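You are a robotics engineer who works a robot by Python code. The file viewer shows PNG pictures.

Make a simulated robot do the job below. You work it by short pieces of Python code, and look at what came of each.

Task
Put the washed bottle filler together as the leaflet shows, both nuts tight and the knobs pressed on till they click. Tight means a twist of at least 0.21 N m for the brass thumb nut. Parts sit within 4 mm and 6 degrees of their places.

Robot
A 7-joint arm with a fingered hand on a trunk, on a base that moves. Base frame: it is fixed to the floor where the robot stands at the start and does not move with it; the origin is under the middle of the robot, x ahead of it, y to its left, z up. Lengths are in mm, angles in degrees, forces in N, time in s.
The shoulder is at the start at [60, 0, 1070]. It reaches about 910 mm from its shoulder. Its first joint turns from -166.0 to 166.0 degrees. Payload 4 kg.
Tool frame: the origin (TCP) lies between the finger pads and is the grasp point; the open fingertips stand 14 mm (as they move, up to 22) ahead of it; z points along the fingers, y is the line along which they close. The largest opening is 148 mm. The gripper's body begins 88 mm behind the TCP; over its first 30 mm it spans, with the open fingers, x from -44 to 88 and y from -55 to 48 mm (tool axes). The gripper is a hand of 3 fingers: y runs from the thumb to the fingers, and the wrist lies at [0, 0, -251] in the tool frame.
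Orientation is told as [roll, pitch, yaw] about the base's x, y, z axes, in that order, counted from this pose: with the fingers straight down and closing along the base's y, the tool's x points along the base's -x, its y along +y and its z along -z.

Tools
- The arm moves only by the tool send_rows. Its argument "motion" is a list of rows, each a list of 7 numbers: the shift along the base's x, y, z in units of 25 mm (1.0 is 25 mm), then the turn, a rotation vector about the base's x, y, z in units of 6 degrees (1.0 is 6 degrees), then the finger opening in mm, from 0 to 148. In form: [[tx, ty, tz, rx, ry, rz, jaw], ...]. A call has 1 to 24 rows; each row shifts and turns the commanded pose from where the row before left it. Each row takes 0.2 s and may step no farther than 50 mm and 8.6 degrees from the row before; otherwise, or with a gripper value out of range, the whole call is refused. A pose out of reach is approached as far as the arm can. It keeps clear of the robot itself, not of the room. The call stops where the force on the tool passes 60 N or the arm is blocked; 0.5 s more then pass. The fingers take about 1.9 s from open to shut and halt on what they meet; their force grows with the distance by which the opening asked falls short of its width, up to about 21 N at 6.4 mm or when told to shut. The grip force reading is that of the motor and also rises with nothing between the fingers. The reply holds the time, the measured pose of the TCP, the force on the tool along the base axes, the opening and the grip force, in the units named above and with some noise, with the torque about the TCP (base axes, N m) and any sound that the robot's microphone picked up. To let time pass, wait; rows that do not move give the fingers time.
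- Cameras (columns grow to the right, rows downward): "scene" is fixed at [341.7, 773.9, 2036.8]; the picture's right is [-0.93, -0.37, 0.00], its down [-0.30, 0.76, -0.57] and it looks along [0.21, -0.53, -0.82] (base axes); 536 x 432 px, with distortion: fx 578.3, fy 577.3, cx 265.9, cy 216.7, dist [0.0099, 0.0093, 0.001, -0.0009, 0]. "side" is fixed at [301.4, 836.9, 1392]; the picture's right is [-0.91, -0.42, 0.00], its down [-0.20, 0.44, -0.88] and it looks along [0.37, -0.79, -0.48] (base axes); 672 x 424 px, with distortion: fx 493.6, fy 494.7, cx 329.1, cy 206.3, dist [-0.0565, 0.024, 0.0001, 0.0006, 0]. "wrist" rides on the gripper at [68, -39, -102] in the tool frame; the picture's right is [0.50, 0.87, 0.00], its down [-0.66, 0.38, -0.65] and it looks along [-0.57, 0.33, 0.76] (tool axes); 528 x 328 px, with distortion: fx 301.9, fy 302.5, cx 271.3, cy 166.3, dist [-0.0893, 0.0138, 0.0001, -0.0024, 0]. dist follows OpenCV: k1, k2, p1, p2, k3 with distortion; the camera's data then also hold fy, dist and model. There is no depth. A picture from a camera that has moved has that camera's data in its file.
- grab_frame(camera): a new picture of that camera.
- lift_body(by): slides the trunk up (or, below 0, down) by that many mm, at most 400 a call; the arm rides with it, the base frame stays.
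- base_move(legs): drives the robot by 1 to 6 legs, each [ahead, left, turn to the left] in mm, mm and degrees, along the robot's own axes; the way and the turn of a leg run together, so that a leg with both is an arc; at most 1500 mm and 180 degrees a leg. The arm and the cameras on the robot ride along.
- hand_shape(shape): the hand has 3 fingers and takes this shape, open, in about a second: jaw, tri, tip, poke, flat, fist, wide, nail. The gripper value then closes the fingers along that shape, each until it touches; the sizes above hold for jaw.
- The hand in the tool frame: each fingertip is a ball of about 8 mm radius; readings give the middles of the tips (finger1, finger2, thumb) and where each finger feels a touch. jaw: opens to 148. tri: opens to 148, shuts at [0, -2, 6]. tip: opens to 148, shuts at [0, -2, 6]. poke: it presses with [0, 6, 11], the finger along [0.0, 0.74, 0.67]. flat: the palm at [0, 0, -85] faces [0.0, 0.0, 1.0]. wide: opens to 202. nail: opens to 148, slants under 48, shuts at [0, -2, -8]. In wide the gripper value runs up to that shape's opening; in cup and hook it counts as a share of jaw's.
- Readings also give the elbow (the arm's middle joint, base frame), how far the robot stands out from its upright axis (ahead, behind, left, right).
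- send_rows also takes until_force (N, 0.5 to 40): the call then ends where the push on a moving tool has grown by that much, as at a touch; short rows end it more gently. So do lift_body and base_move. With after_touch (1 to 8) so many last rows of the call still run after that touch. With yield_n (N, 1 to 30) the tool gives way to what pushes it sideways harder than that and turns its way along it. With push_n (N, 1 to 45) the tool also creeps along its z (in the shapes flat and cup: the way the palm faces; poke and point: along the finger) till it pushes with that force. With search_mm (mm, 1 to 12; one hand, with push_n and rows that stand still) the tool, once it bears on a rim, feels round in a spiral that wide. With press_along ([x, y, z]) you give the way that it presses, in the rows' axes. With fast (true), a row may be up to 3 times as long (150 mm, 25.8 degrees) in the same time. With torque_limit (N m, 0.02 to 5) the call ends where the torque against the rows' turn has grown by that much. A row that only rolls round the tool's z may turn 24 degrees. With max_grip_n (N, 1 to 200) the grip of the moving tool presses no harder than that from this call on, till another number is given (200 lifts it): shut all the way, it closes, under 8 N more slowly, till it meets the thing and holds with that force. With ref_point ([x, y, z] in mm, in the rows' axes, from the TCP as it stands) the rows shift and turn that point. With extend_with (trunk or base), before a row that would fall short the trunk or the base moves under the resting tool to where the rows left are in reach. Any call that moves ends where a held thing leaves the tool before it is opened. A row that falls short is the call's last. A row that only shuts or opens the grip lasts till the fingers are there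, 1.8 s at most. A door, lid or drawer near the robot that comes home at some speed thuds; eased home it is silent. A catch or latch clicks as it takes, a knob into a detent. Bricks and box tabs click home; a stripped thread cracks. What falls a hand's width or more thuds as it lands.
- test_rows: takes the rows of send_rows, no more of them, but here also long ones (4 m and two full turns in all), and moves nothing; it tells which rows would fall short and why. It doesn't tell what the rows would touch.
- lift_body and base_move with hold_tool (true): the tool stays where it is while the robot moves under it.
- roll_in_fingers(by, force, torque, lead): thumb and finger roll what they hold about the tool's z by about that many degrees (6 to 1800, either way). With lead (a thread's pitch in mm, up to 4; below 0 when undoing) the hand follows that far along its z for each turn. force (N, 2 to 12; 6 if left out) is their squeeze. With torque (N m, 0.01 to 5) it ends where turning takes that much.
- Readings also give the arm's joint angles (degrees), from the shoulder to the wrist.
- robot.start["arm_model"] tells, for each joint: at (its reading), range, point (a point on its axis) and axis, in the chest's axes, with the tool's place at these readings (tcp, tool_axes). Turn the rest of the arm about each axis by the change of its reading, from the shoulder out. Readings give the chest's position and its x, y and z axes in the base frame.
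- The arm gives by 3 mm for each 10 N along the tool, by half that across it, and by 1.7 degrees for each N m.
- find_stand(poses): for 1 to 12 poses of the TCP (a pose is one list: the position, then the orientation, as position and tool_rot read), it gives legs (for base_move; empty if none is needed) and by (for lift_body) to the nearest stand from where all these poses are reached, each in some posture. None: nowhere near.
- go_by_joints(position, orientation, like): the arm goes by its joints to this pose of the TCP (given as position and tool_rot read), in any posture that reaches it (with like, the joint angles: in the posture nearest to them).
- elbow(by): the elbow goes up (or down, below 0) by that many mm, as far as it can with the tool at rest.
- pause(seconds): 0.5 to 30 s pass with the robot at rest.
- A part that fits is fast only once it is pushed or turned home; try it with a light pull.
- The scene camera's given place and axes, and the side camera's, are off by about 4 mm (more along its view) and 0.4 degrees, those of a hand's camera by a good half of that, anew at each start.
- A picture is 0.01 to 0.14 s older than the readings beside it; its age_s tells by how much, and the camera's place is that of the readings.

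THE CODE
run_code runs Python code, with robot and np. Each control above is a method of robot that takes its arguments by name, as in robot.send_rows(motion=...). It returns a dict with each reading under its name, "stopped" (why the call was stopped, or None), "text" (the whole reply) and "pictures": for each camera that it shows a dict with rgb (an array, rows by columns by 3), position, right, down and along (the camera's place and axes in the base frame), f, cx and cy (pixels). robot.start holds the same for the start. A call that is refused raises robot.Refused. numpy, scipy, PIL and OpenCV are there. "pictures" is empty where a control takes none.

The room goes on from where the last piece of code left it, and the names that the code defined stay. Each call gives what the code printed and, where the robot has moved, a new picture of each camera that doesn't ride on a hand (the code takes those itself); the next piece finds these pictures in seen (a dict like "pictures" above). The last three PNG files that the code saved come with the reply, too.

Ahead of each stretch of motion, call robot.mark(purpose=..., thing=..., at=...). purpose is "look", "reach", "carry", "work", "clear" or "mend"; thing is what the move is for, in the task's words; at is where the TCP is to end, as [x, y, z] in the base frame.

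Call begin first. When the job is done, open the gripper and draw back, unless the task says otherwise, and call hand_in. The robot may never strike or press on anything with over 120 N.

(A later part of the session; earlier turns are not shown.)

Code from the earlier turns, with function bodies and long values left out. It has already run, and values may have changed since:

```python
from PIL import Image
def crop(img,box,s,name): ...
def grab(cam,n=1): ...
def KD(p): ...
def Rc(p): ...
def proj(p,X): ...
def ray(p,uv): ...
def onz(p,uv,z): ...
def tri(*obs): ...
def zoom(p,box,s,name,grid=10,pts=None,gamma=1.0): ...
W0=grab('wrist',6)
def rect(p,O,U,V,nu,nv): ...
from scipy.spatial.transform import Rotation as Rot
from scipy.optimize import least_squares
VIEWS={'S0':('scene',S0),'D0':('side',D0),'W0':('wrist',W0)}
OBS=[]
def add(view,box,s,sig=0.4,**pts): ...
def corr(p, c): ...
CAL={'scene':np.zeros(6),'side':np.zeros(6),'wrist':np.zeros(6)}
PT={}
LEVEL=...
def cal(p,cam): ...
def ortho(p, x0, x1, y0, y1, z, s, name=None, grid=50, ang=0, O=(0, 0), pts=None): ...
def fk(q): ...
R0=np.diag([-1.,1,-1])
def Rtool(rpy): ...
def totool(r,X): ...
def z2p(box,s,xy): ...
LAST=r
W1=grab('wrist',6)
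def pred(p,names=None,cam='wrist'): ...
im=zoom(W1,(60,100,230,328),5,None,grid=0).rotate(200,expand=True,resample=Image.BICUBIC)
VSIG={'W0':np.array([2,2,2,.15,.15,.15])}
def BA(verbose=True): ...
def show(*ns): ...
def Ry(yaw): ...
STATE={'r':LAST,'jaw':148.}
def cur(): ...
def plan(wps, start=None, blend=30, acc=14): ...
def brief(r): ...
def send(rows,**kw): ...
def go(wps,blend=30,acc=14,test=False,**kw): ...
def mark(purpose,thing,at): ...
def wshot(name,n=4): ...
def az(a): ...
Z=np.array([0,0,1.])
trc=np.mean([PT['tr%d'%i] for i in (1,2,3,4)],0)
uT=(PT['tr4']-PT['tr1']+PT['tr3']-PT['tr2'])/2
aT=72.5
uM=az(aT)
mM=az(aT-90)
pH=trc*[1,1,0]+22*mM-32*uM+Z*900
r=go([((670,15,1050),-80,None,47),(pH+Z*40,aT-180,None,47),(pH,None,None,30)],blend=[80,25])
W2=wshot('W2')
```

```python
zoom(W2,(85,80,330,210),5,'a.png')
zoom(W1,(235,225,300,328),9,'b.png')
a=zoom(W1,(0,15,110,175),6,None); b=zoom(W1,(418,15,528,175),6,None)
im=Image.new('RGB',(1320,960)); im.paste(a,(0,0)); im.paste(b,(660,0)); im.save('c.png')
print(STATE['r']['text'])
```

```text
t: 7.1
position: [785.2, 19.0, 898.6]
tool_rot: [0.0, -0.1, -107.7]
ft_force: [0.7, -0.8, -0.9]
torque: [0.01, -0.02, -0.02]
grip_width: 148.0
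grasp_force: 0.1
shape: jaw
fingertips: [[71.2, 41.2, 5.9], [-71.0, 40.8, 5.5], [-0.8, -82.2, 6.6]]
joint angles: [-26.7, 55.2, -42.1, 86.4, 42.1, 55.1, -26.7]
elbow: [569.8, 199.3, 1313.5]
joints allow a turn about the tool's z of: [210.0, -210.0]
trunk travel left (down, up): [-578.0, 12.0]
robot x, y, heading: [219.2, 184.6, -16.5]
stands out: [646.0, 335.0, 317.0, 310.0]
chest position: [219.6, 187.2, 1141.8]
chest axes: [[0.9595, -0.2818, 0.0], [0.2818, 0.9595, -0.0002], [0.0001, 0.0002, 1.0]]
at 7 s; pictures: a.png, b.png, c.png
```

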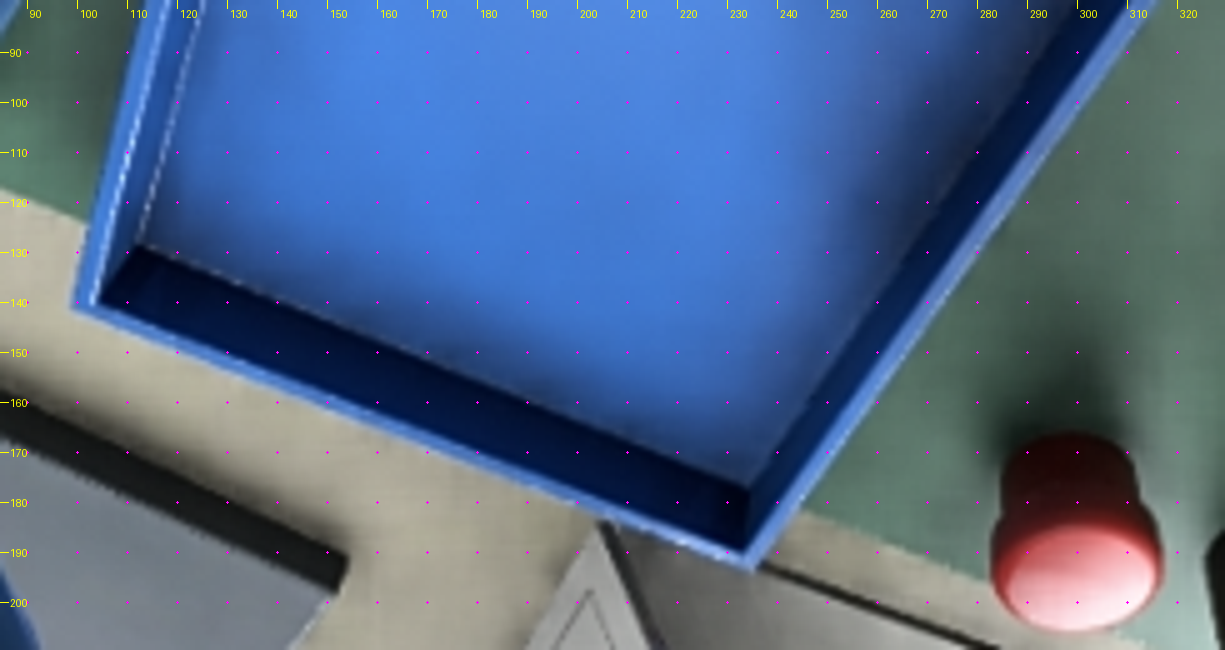

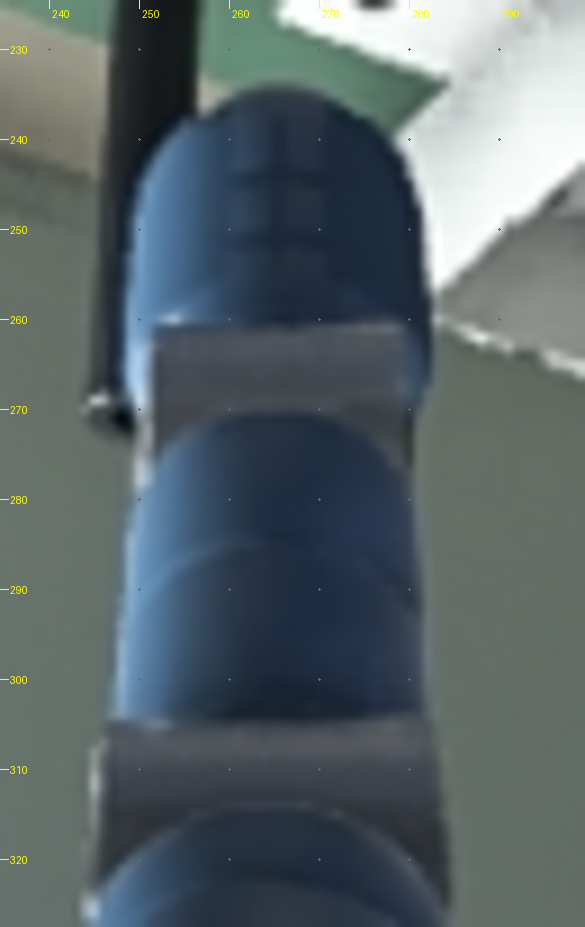

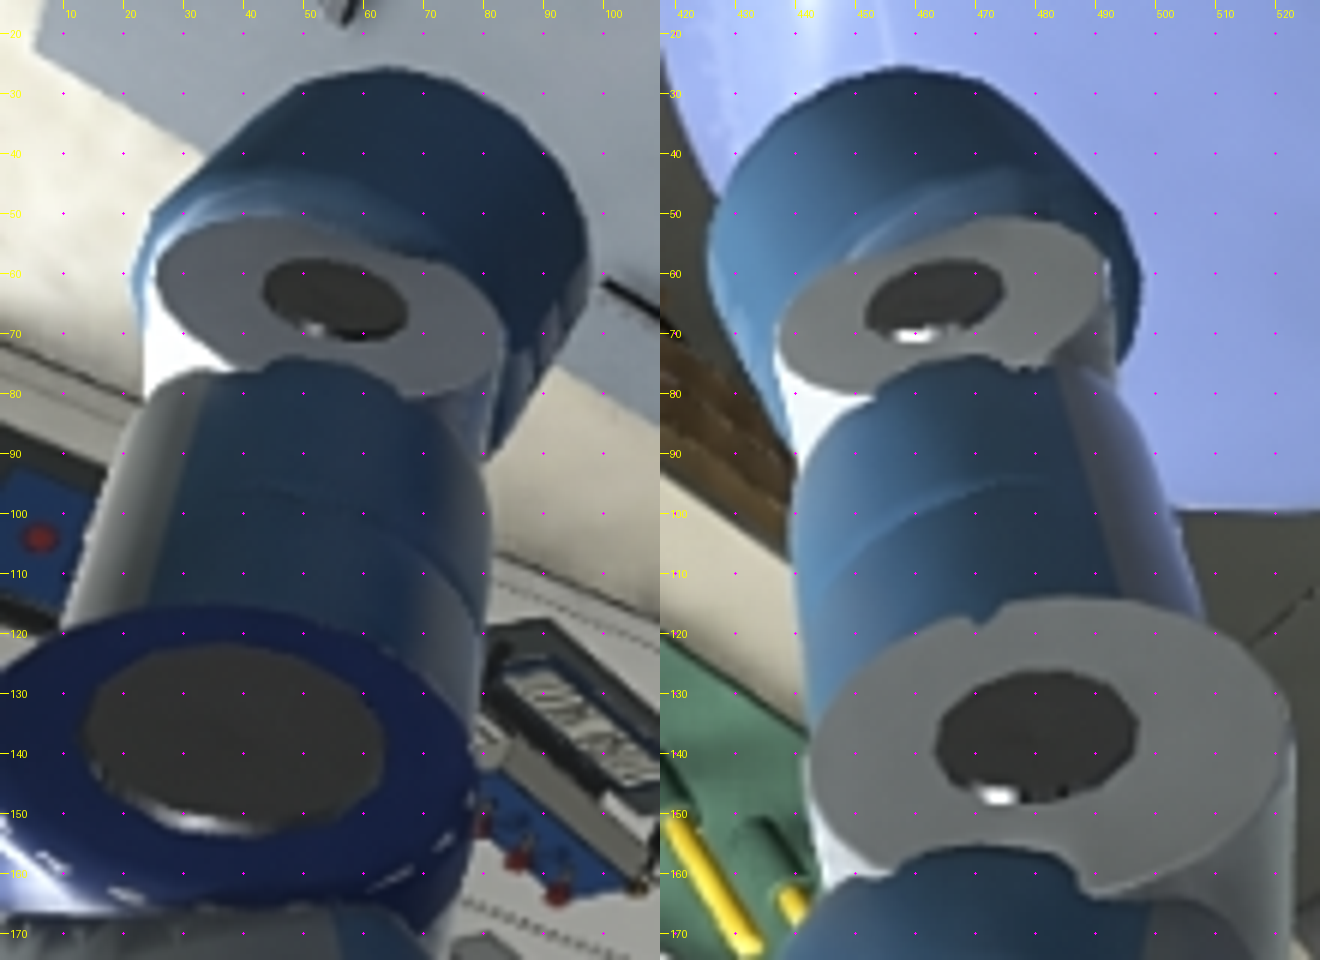

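```python
def camtool(p,r):
    Rt=Rtool(r['tool_rot']); return (np.array(p['position'])-r['position'])@Rt, Rc(p)@Rt
W0['r']=robot.start; W1['r']=LAST
cs=[camtool(p,p['r']) for p in (W0,W1,W2)]
for c in cs: print(c[0].round(2),c[1].round(4).tolist())
WT=dict(W0); WT['position']=np.mean([c[0] for c in cs],0); WT['right'],WT['down'],WT['along']=np.mean([c[1] for c in cs],0)
def raydist(q,uv,X):
    d=ray(q,uv)[0]; v=np.array(X)-q['position']; return np.linalg.norm(v-d*(v@d))
TIPS=np.array([[71.2,41.2,5.9],[-71.0,40.8,5.5],[-0.8,-82.2,6.6]])
def fingres(c):
    q=corr(WT,c)
    return np.array([(raydist(q,(97.5,57),TIPS[2])-raydist(q,(425.5,55),TIPS[0]))/.4,(raydist(q,(64,25.7),TIPS[2])-raydist(q,(458,25.6),TIPS[0]))/.4,(raydist(q,(249.3,248),TIPS[1])-raydist(q,(281.3,248),TIPS[1]))/.5])
add('W2',(85,80),5,tr2=(72,307),tr1=(752,571),bFL=(336,596),knobC=(1079,583))
add('W2',(0,0),2.4,sig=.6,ringC=(879,272))
import inspect
def BA(verbose=True):
    cnt={}
    for o in OBS: cnt[o[1]]=cnt.get(o[1],0)+1
    names=sorted(n for n in cnt if cnt[n]>1)
    ob=[o for o in OBS if o[1] in names]
    vs=sorted({o[0] for o in ob}); wv=[v for v in vs if VIEWS[v][0]=='wrist']
    x0=np.r_[CAL['scene'],CAL['side'],CAL['wrist'],np.zeros(6*len(wv)),np.concatenate([PT[n] if n in PT else tri(*[(cal(VIEWS[o[0]][1],VIEWS[o[0]][0]),o[2]) for o in ob if o[1]==n])[0] for n in names])]
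    n0=18+6*len(wv); idx={n:i for i,n in enumerate(names)}
    byv={v:([idx[o[1]] for o in ob if o[0]==v],np.array([o[2] for o in ob if o[0]==v]),np.array([o[3] for o in ob if o[0]==v])) for v in vs}
    vsig=np.concatenate([VSIG.get(v,np.array([.35,.35,.35,.06,.06,.06])) for v in wv])
    def cams(x):
        c={'scene':x[:6],'side':x[6:12],'wrist':x[12:18]}
        return {v:corr(VIEWS[v][1],c[VIEWS[v][0]]+(x[18+6*wv.index(v):24+6*wv.index(v)] if v in wv else 0)) for v in vs}
    def f(x):
        X=x[n0:].reshape(-1,3); C=cams(x); r=[]
        for v in vs:
            i,uv,sg=byv[v]; r.append(((proj(C[v],X[i])-uv)/sg[:,None]).ravel())
        r+= [x[:6]/[3,3,5,.3,.3,.3],x[6:12]/[3,3,5,.3,.3,.3],x[12:18]/[2.3,2.3,3,.25,.25,.25],x[18:n0]/vsig,fingres(x[12:18])]
        for g in LEVEL:
            z=X[[idx[n] for n in g if n in idx],2]
            if len(z)>1: r.append((z-z.mean())/0.2)
        return np.concatenate(r)
    s=least_squares(f,x0,loss='soft_l1',f_scale=2,x_scale='jac',max_nfev=25)
    x=s.x; CAL['scene'],CAL['side'],CAL['wrist']=x[:6].copy(),x[6:12].copy(),x[12:18].copy()
    for n in names: PT[n]=x[n0:].reshape(-1,3)[idx[n]].copy()
    C=cams(x); globals()['CV']=C
    if verbose:
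        print({k:v.round(2) for k,v in CAL.items()},'cost',round(s.cost,1),'n',len(ob),'fing',fingres(x[12:18]).round(1))
        for i,v in enumerate(wv): print(v,x[18+6*i:24+6*i].round(2),end='; ')
        print()
        for o in ob:
            e=proj(C[o[0]],PT[o[1]])[0]-o[2]
            if np.hypot(*e)>2.5*o[3]: print('out',o[0],o[1],e.round(2))
    return names
BA(); show()
q=corr(WT,CAL['wrist'])
print([round(raydist(q,uv,TIPS[i]),1) for uv,i in (((97.5,57),2),((425.5,55),0),((64,25.7),2),((458,25.6),0),((249.3,248),1),((281.3,248),1),((265.5,233.8),1))])
ortho(CV['W2'],-120,110,-130,110,PT['tr1'][2],4.5,'a.png',grid=10,ang=aT-90,O=STATE['r']['position'][:2])
```

```text
[  67.73  -40.22 -102.  ] [[0.5013, 0.8653, 0.001], [-0.6536, 0.3795, -0.6548], [-0.5669, 0.3276, 0.7558]]
[  66.98  -41.6  -100.7 ] [[0.5, 0.866, -0.0006], [-0.6559, 0.3782, -0.6532], [-0.5655, 0.327, 0.7572]]
[  68.34  -38.24 -102.92] [[0.4996, 0.8663, -0.0015], [-0.6561, 0.3772, -0.6536], [-0.5657, 0.3275, 0.7568]]
{'scene': array([-0.27,  0.74,  3.66, -0.07,  0.01,  0.04]), 'side': array([ 1.96, -0.59,  3.87, -0.12,  0.01, -0.03]), 'wrist': array([ 3.7 , -0.08, -2.43, -0.11,  0.24,  0.18])} cost 31.3 n 138 fing [-0.4  1.3 -0.2]
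W0 [-0.62  0.65 -0.19  0.13 -0.04 -0.05]; W1 [-0.02  0.14 -0.13 -0.06  0.    0.02]; W2 [-0.02 -0.17  0.1   0.03 -0.    0.02]; 
bFL [ 714.6 -104.2  830.2]; bNL [563.6 -30.  830.1]; bNR [ 401.2 -361.6  830.2]; barh1 [668.5   1.1 872. ]; barh2 [719.5 163.5 872. ]; ear1 [893.6  47.6 832.5]; ear2 [989.4 353.9 832.5]; gr1 [747.2 206.8 833.7]; gr3 [729.5 454.4 833.7]; gr4 [816.6 427.1 833.7]; knobA [547.3  32.9 847.8]; knobB [633.1  43.2 848.1]; knobC [829.8 -57.3 847.9]; lid2 [756.9 197.  836.1]; lid3 [828.3 426.4 836.1]; lid4 [932.9 393.5 836. ]; lidh1 [824.8 227.9 836.1]; lidh2 [845.6 294.8 836.1]; lidh3 [866.2 362.3 836.1]; mat1 [506.4  16.3 824.4]; mat2 [652.3 483.2 824.4]; mat3 [1052.5  357.7  824.5]; noz1 [644.4 342.5 892.9]; noz2 [660.5 394.2 892.9]; noz3 [676.5 445.9 892.9]; nutA [582.2  91.6 841.4]; nutB [599.3 148.5 841.4]; pinL [ 657.7 -187.1  858.2]; pinR [ 582.1 -342.   858.2]; postL [628.5 -89.1 989.5]; postR [ 487.9 -378.6  989.6]; ringA [658.6 153.3 837.4]; ringB [673.  199.1 837.4]; ringC [857.6  10.7 830.2]; rod1 [595.8 187.2 911.1]; rod2 [612.2 238.8 911.1]; rod3 [628.2 290.5 911.1]; slvA [867.6 -66.3 961.4]; slvB [886.2 -10.2 961.4]; tk1 [957.1  71.3 882.3]; tk2 [853.1 104.1 882.3]; tk3 [923.5 332.2 882.3]; tk4 [1029.2  299.1  882.3]; tr1 [782.  -68.3 844.4]; tr2 [686.8 -38.1 844.4]; tr3 [759.2 190.9 844.4]; tr4 [853.8 159.6 844.4]; 
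[np.float64(8.6), np.float64(8.7), np.float64(10.7), np.float64(10.2), np.float64(10.0), np.float64(10.1), np.float64(8.5)]
at 7 s; pictures: a.png
```

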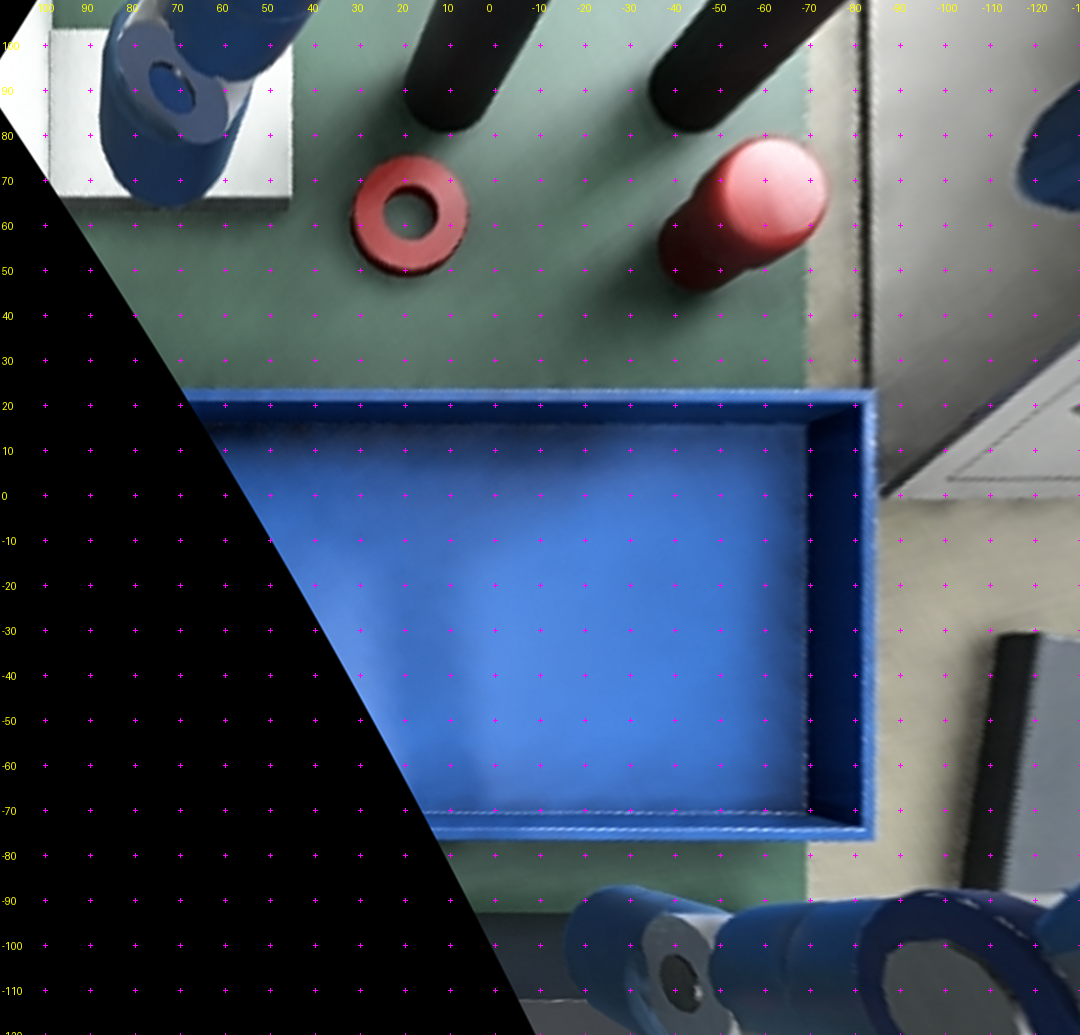

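```python
CT=np.array([67.9,-39.2,-102.]); CR=np.array([[.5,.8660,0],[-.6551,.3782,-.6541],[-.5665,.3271,.7564]]); u_,s_,vt_=np.linalg.svd(CR); CR=u_@vt_
def campose(p=None):
    p=p or robot.grab_frame(camera='wrist')['pictures']['wrist']
    R=Rc(p).T@CR; return np.array(p['position'])-R@CT,R
def rpy(R): return Rot.from_matrix(R@R0.T).as_euler('xyz',degrees=True)
def cur(): return campose()
p,R=cur(); print(p,rpy(R))
pG=np.array(STATE['r']['position'])*[1,1,0]-5.7*mM+3.7*uM+Z*844
mark('reach','drip tray',pG)
r=go([(pG+Z*42,aT-180,None,12),(pG,None,None,12)],blend=4,until_force=5)
p,R=cur(); print(pG,p,rpy(R))
W3=wshot('W3'); zoom(W3,(0,0,528,328),2.4,'a.png',grid=20,pts=pred(W3))
```

```text
[786.33663033  19.21041377 899.47040386] [   0.05378301   -0.0283102  -107.7296901 ]
t 9.8 pos [779.5, 25.1, 845.0] rot [0.0, -0.1, -107.1] F [0.0, -0.1, -0.9] T [-0.01, -0.05, -0.01] w 148.0 gf 0.0 
   | joints allow a turn about the tool's z of: [210.0, -210.0]
[780.87642484  24.24277577 844.        ] [780.36214973  23.71833849 844.85307092] [   0.03407765   -0.02508545 -107.08835092]
at 10 s; pictures: scene, side, a.png
```

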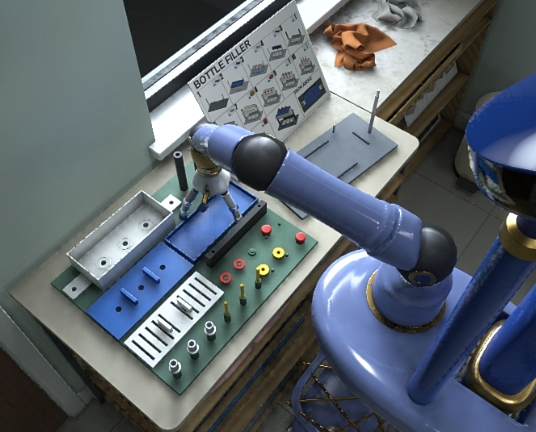

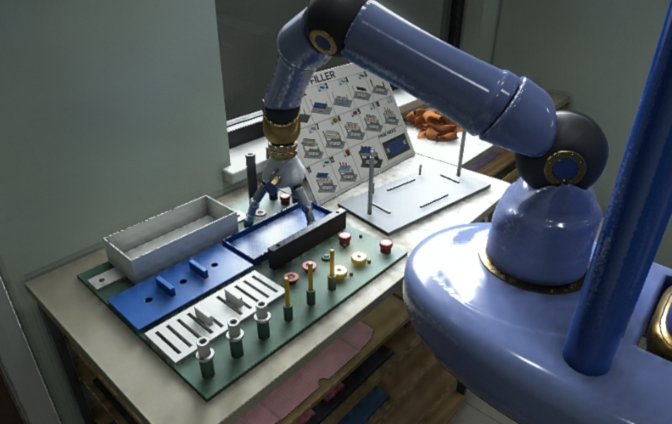

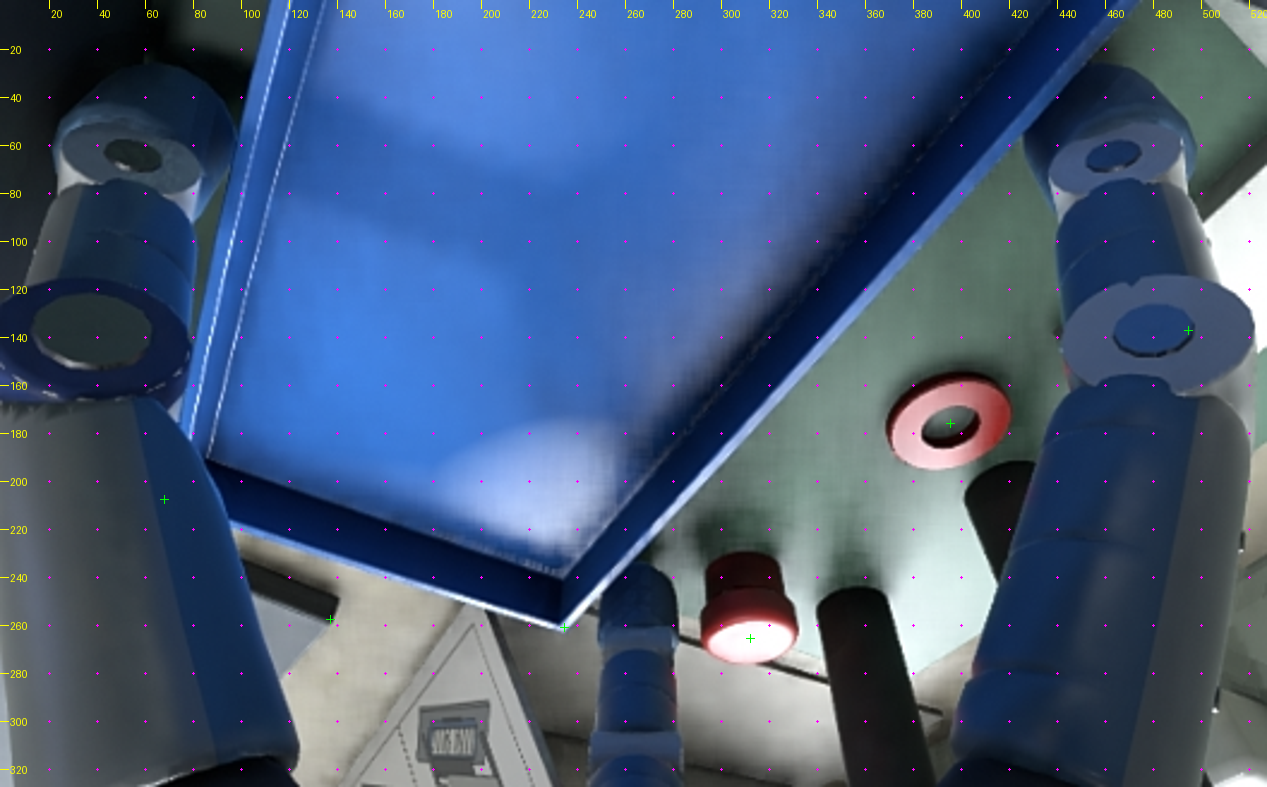

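```python
def grip(j,n=1,**kw):
    r=send([[0,0,0,0,0,0,j]]*n,**kw); print('   tips',r['fingertips']); return r
r=grip(120,2,max_grip_n=14); print(r['text'])
p,R=cur(); print(p,rpy(R))
W4=wshot('W4'); zoom(W4,(0,0,528,328),2.4,'a.png',grid=20,pts=pred(W4))
```

```text
t 11.1 pos [779.6, 25.3, 845.2] rot [0.0, -0.1, -107.1] F [1.4, -1.1, 0.1] T [0.0, -0.03, -0.03] w 128.1 gf 13.7 
   | mean force: [0.32, 0.13, 0.63]
   | touch: [[55.5, 29.3, 7.0], [-54.9, 30.4, 6.8], [-0.6, -70.0, 0.0]]
   | joints allow a turn about the tool's z of: [210.0, -210.0]
   tips [[54.4, 35.0, 7.7], [-55.1, 35.3, 8.6], [0.0, -76.0, 6.4]]
t: 11.1
position: [779.6, 25.3, 845.2]
tool_rot: [0.0, -0.1, -107.1]
ft_force: [1.4, -1.1, 0.1]
mean force: [0.32, 0.13, 0.63]
torque: [0.0, -0.03, -0.03]
grip_width: 128.1
grasp_force: 13.7
shape: jaw
fingertips: [[54.4, 35.0, 7.7], [-55.1, 35.3, 8.6], [0.0, -76.0, 6.4]]
touch: [[55.5, 29.3, 7.0], [-54.9, 30.4, 6.8], [-0.6, -70.0, 0.0]]
joint angles: [-25.2, 59.3, -37.9, 87.9, 44.7, 48.7, -28.9]
elbow: [581.6, 195.9, 1290.4]
joints allow a turn about the tool's z of: [210.0, -210.0]
trunk travel left (down, up): [-578.0, 12.0]
robot x, y, heading: [219.3, 184.6, -16.5]
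stands out: [640.0, 335.0, 317.0, 310.0]
chest position: [219.7, 187.1, 1141.8]
chest axes: [[0.9595, -0.2818, -0.0002], [0.2818, 0.9595, -0.0001], [0.0002, 0.0, 1.0]]
[780.5875587   23.91076015 845.06313736] [   0.06130159   -0.0178329  -107.10685021]
at 11 s; pictures: scene, side, a.png
```

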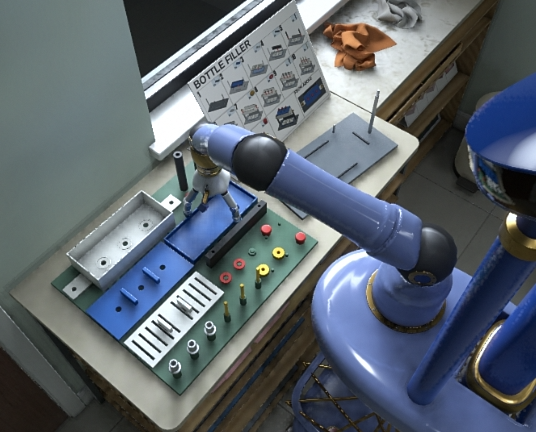

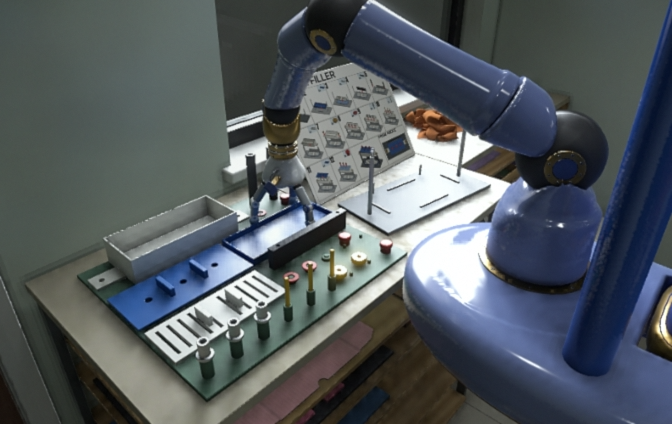

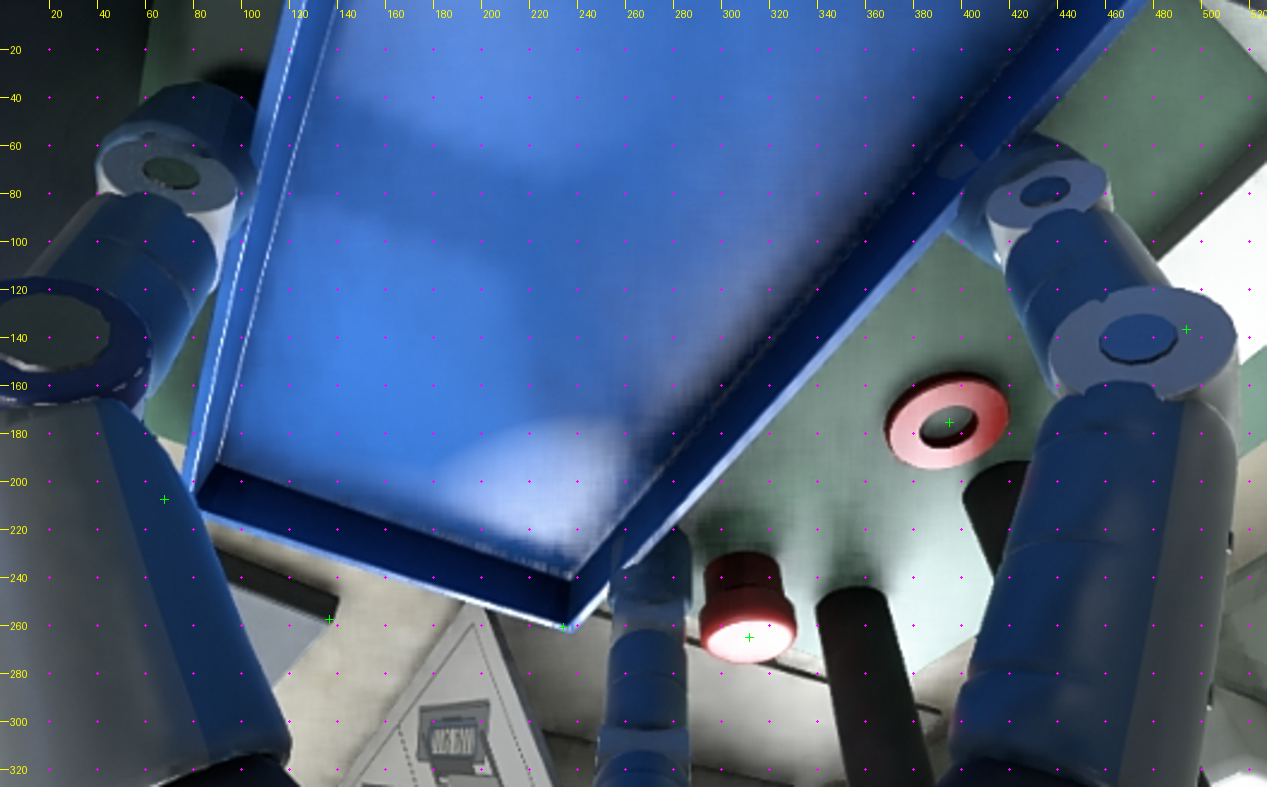

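```python
add('W3',(0,0),2.4,sig=.6,ringC=(950,423),tr1=(562,631),bFL=(330,621),knobC=(750,641))
BA()
def baseframe():
    global cB,aB,uB,mB
    cB=(PT['postL']+PT['postR'])/2*[1,1,0]; d=PT['postL']-PT['postR']; aB=np.degrees(np.arctan2(d[1],d[0])); uB=az(aB); mB=az(aB-90)
    print('base',cB.round(1),round(aB,2),np.linalg.norm(d).round(1))
    for n in ('pinL','pinR','bFL','bNL','bNR'): print(n,((PT[n]-cB)@mB).round(1),((PT[n]-cB)@uB).round(1),PT[n][2].round(1),end='; ')
baseframe()
zB=PT['bFL'][2]
for nm,v in (('a.png','S0'),('b.png','W1'),('c.png','W0')):
    ortho(CV[v],-100,100,-200,200,zB+4,3,nm,grid=10,ang=aB-90,O=cB[:2])
```

```text
{'scene': array([-0.32,  0.71,  4.38, -0.06,  0.02,  0.04]), 'side': array([ 2.01, -0.7 ,  4.51, -0.11,  0.01, -0.03]), 'wrist': array([ 3.74,  0.12, -2.28, -0.1 ,  0.23,  0.17])} cost 32.8 n 142 fing [-0.4  1.3 -0.2]
W0 [-0.67  0.8  -0.21  0.12 -0.03 -0.05]; W1 [-0.02  0.16 -0.13 -0.06  0.    0.01]; W2 [-0.11 -0.06  0.05  0.01 -0.01  0.01]; W3 [ 0.08 -0.12  0.06  0.02  0.    0.01]; 
base [ 558.3 -233.8    0. ] 64.1 321.7
pinL 69.0 85.5 858.5; pinR 68.7 -86.8 858.5; bFL 84.1 184.8 830.5; bNL -84.1 185.6 830.5; bNR -85.3 -183.5 830.5;
at 11 s; pictures: a.png, b.png, c.png
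```

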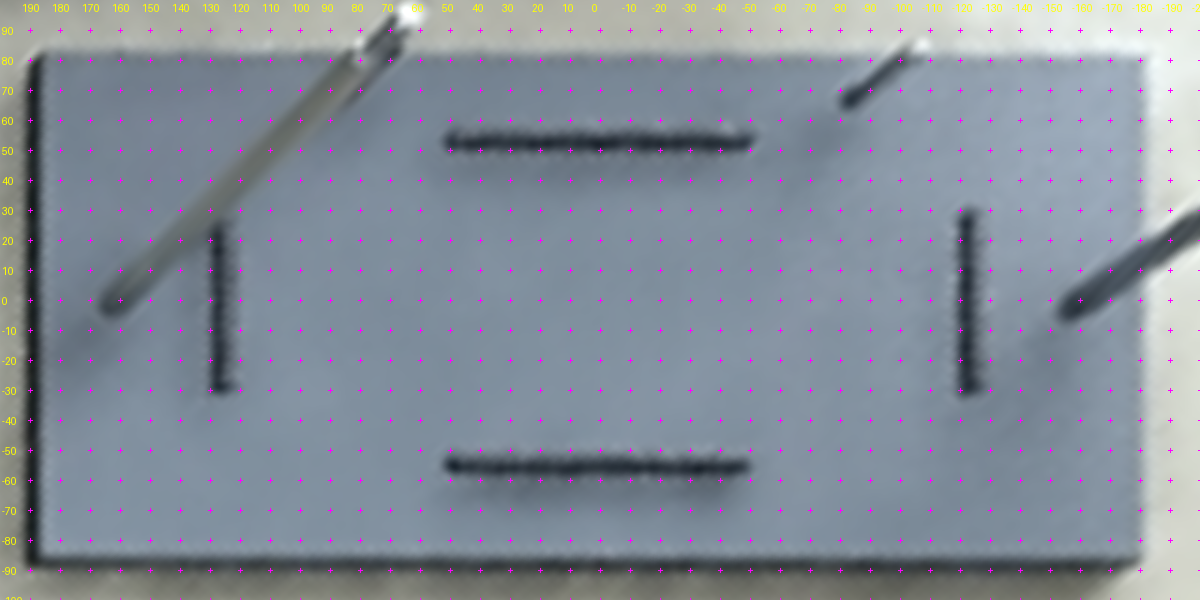

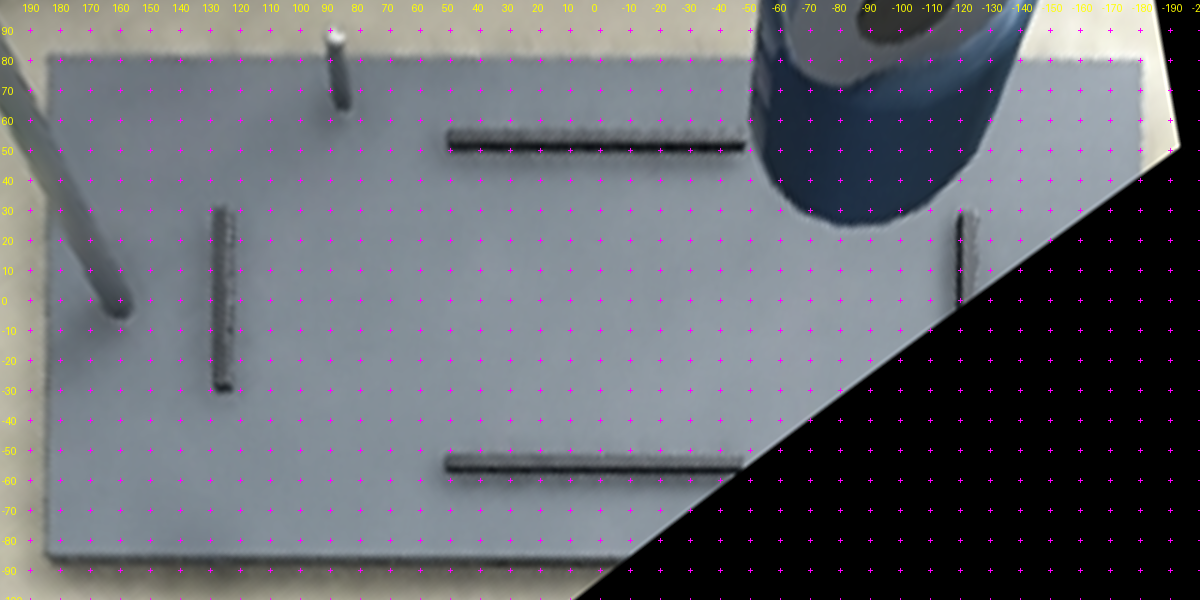

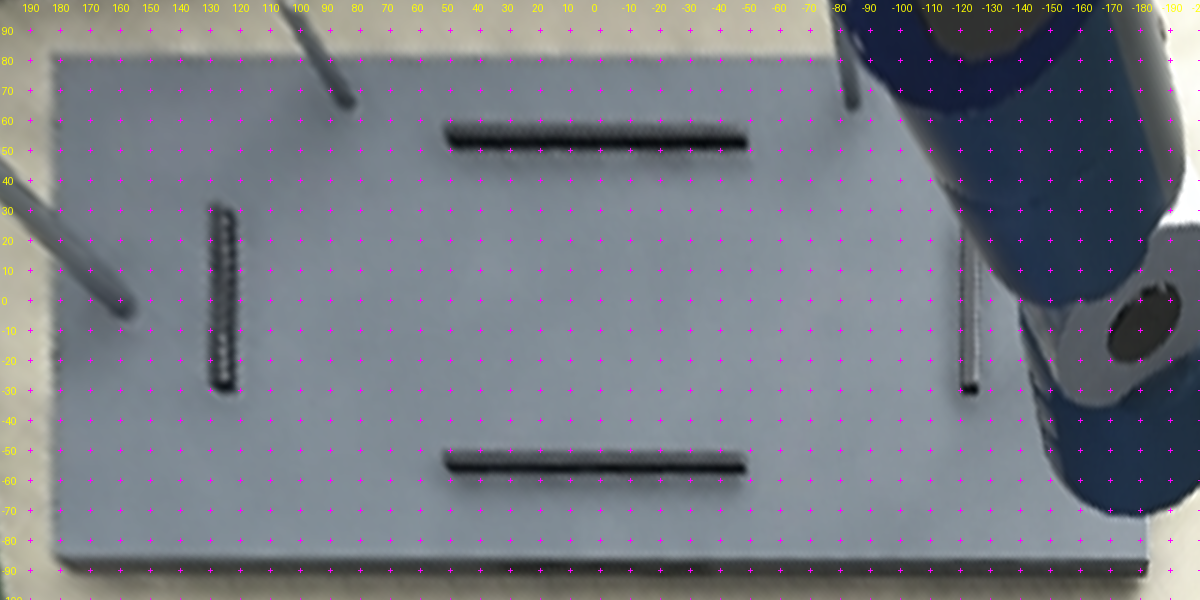

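```python
def hview(p,x0,x1,y0,y1,z,s,name,grid=10,pts=None):
    # top view round the TCP; up = tool +y, left = tool +x (tool pointing down)
    t,R=campose(p); yaw=rpy(R)[2]
    return ortho(cal(p,'wrist'),x0,x1,y0,y1,z,s,name,grid=grid,ang=yaw+90,O=t[:2],pts=pts)
t,R=campose(W4)
for uv in ((572/2.4-.5,632/2.4-.5),(196/2.4-.5,507/2.4-.5)):
    print(((onz(cal(W4,'wrist'),uv,PT['tr1'][2])-t)@R).round(1))
pP=cB+20*mB-32*uB
mark('carry','drip tray',pP+Z*851)
r=go([(t+Z*55,None,None,25),((752,-5,1032),None,None,47),(pP+Z*1032,aB-180,None,47),(pP+Z*872,None,None,35)],blend=[25,45,40])
p,R=cur(); print(pP,p,rpy(R),r['fingertips'])
W5=wshot('W5'); zoom(W5,(0,0,528,328),2.4,'a.png',grid=20,pts=pred(W5))
```

```text
[-88.   31.2   0.2]
[-85.2 -64.3   0.1]
t 15.4 pos [561.7, -268.7, 871.2] rot [-0.1, -0.2, -116.2] F [0.0, -0.2, -1.2] T [-0.07, -0.06, 0.01] w 127.4 gf 14.0 
   | touch: [[55.0, 28.5, 8.2], [-55.1, 28.4, 7.6], [0.2, -71.9, -0.9]]
   | joints allow a turn about the tool's z of: [240.0, -180.0]
[ 562.28846731 -271.33652182    0.        ] [ 560.32201904 -270.48359488  872.30379898] [  -0.14351555   -0.16979446 -116.13381892] [[54.4, 33.6, 7.4], [-55.1, 32.9, 9.3], [-0.2, -77.9, 5.0]]
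at 15 s; pictures: scene, side, a.png
```

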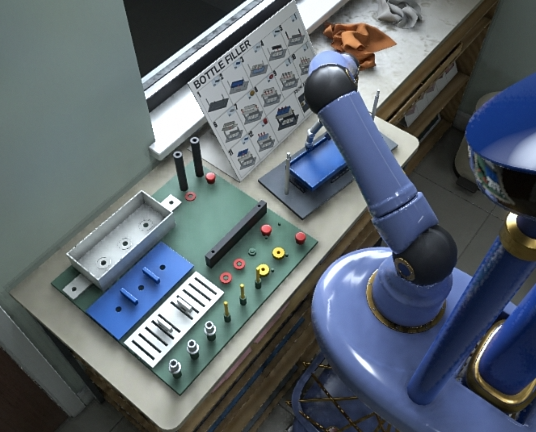

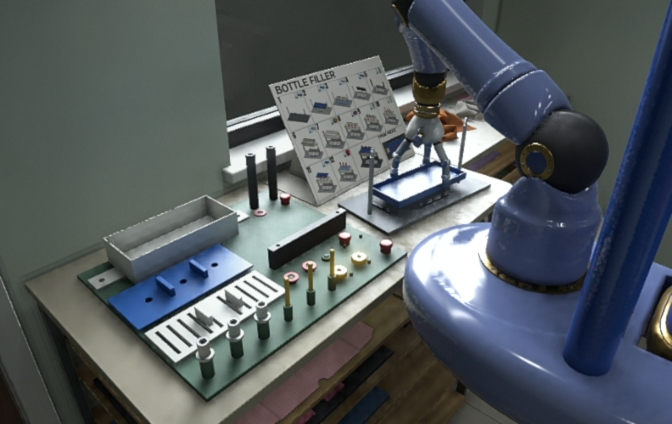

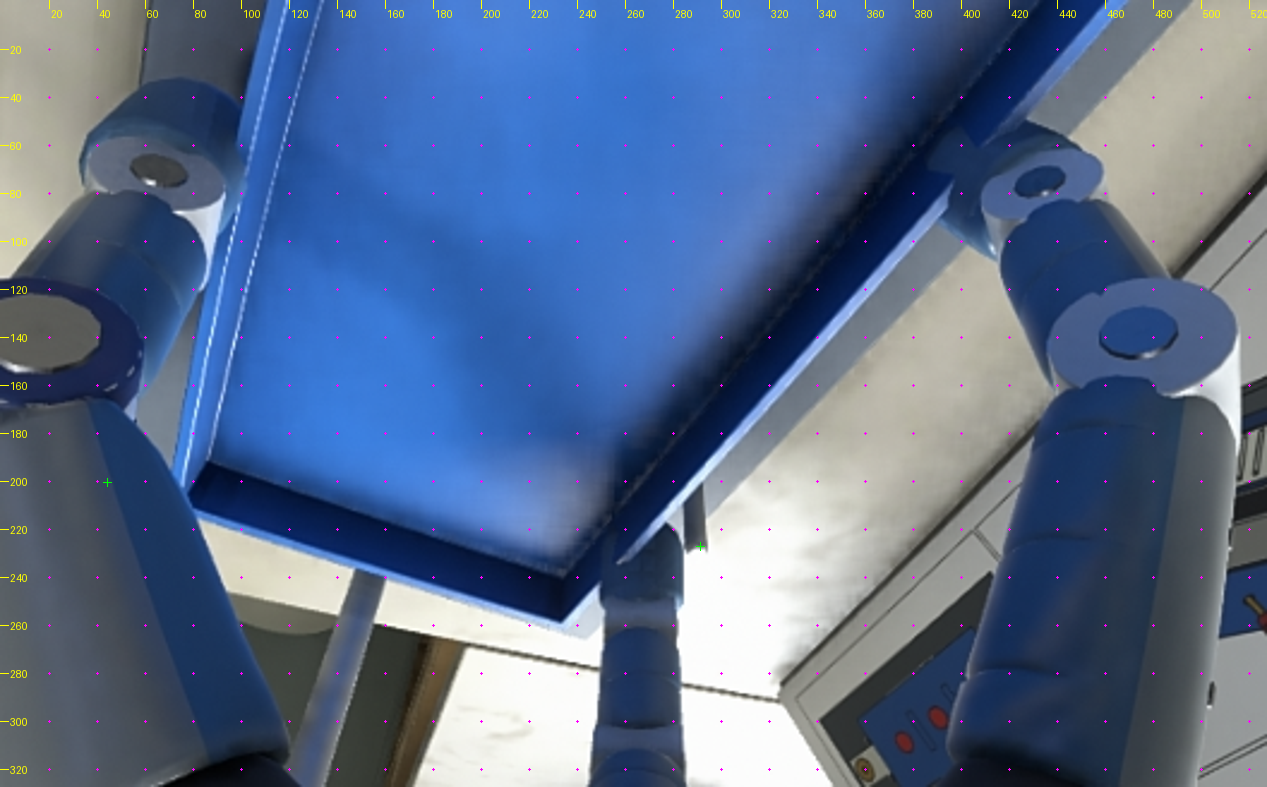

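```python
def bview(p,x0,x1,y0,y1,z,s,name,grid=10,pts=None,cam='wrist'):
    return ortho(cal(p,cam),x0,x1,y0,y1,z,s,name,grid=grid,ang=aB-90,O=cB[:2],pts=pts)
def toB(X): X=np.array(X)-cB; return np.array([X@mB,X@uB,X[...,2]]).T
def frB(m,u,z): return cB+m*mB+u*uB+z*Z
bview(W5,-100,100,-200,60,872.2,4.5,'a.png',pts=[(50,-120),(-50,-120),(50,0),(-50,0)])
D=grab('side',6); 
rim=[frB(a*50,b*120.3,872.2) for a in (-1,1) for b in (-1,1)]+[frB(a*50,b*120.3,852.2) for a in (-1,1) for b in (-1,1)]
zoom(D,(350,130,500,240),8,'b.png',pts=proj(cal(D,'side'),rim))
```

```text
at 15 s; pictures: a.png, b.png
```

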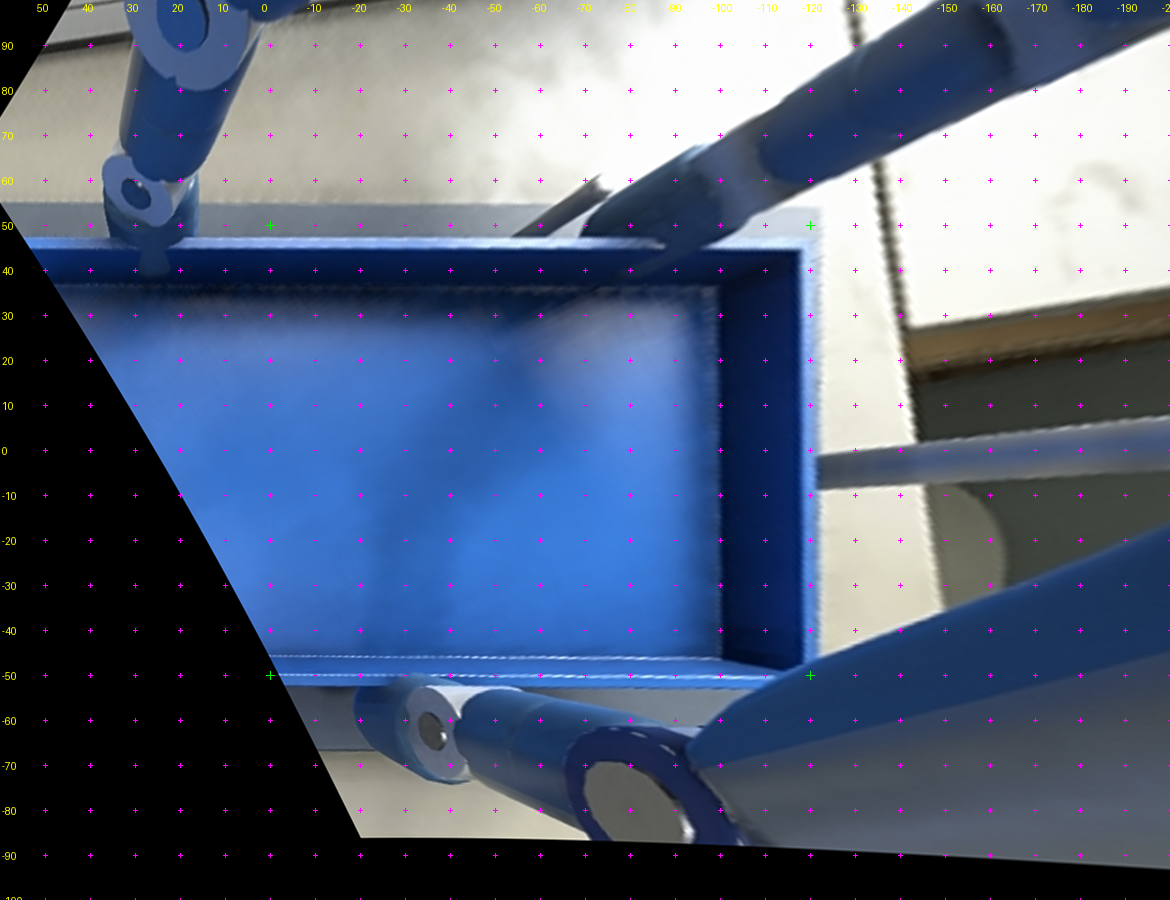

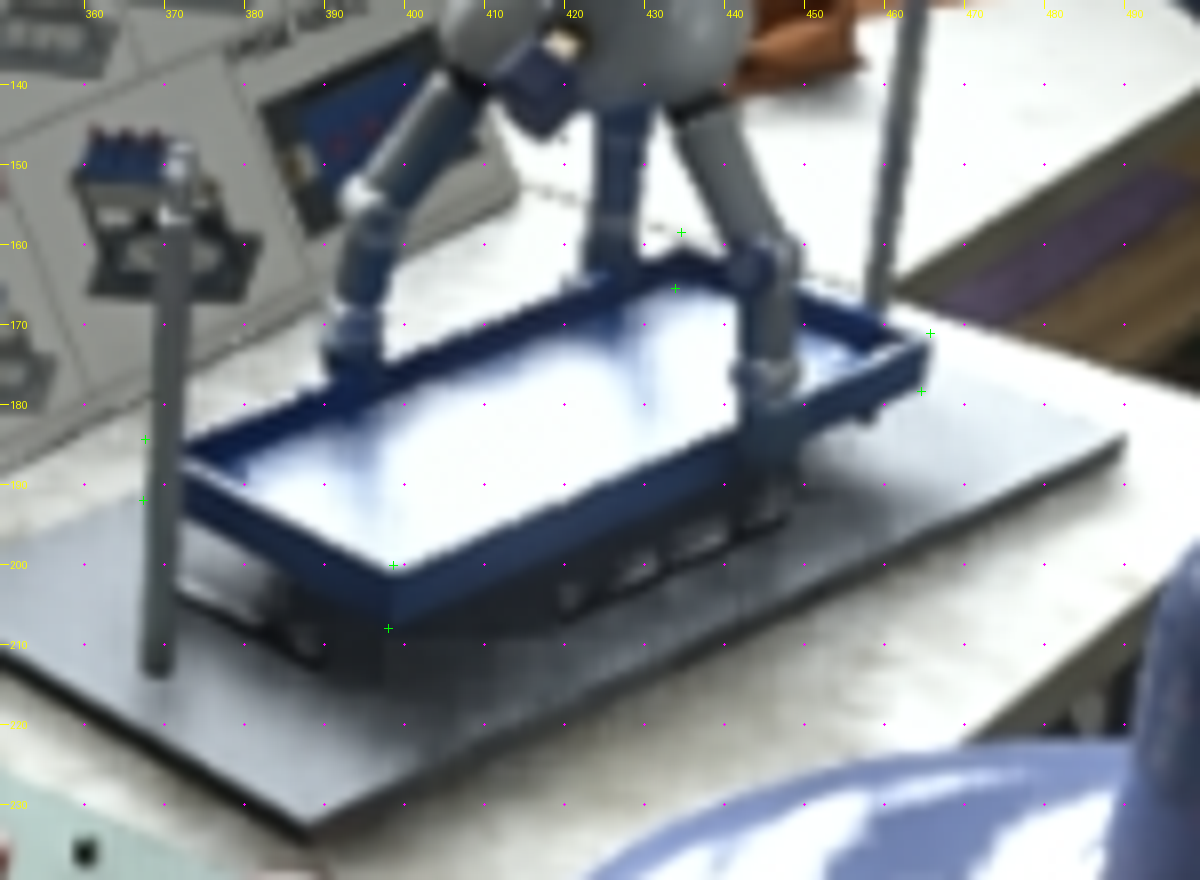

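```python
t,R=cur(); q=t+2.6*mB+1.3*uB
mark('carry','drip tray',q*[1,1,0]+Z*851)
r=go([(q-Z*8,aB-180,None,6),(q*[1,1,0]+Z*847,None,None,3)],blend=2,until_force=4)
p,R=cur(); print(toB(q),toB(p),rpy(R),r['fingertips'])
W6=wshot('W6'); bview(W6,-100,100,-200,60,850.7,4.5,'a.png',pts=[(50,-120),(-50,-120),(50,0),(-50,0)])
D=grab('side',6); 
rim=[frB(a*50,b*120.3,850.5) for a in (-1,1) for b in (-1,1)]+[frB(a*50,b*120.3,830.5) for a in (-1,1) for b in (-1,1)]
zoom(D,(350,130,500,240),8,'b.png',pts=proj(cal(D,'side'),rim))
```

```text
t 17.5 pos [563.6, -269.4, 853.4] rot [-0.1, 0.9, -115.9] F [-2.4, 0.3, 1.5] T [0.14, -0.1, -0.12] w 125.8 gf 13.8 STOP stopped in row 8: the force on the tool changed by as much as was asked; the commanded pose now lies on the row's line, as far along as the tool got
   | touch: [[52.3, 28.8, 10.6], [-52.7, 32.4, 3.8], [-0.4, -70.6, -1.1]]
   | joints allow a turn about the tool's z of: [240.0, -180.0]
   | stopped in row 8: the force on the tool changed by as much as was asked; the commanded pose now lies on the row's line, as far along as the tool got
[ 20.45850162 -30.79158522 872.30379898] [ 20.66835136 -30.26912616 854.15535831] [  -0.06497964    0.85362502 -115.84134938] [[51.3, 33.7, 8.8], [-52.3, 33.5, 8.5], [-0.8, -77.9, 5.6]]
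at 18 s; pictures: scene, side, a.png, b.png
```

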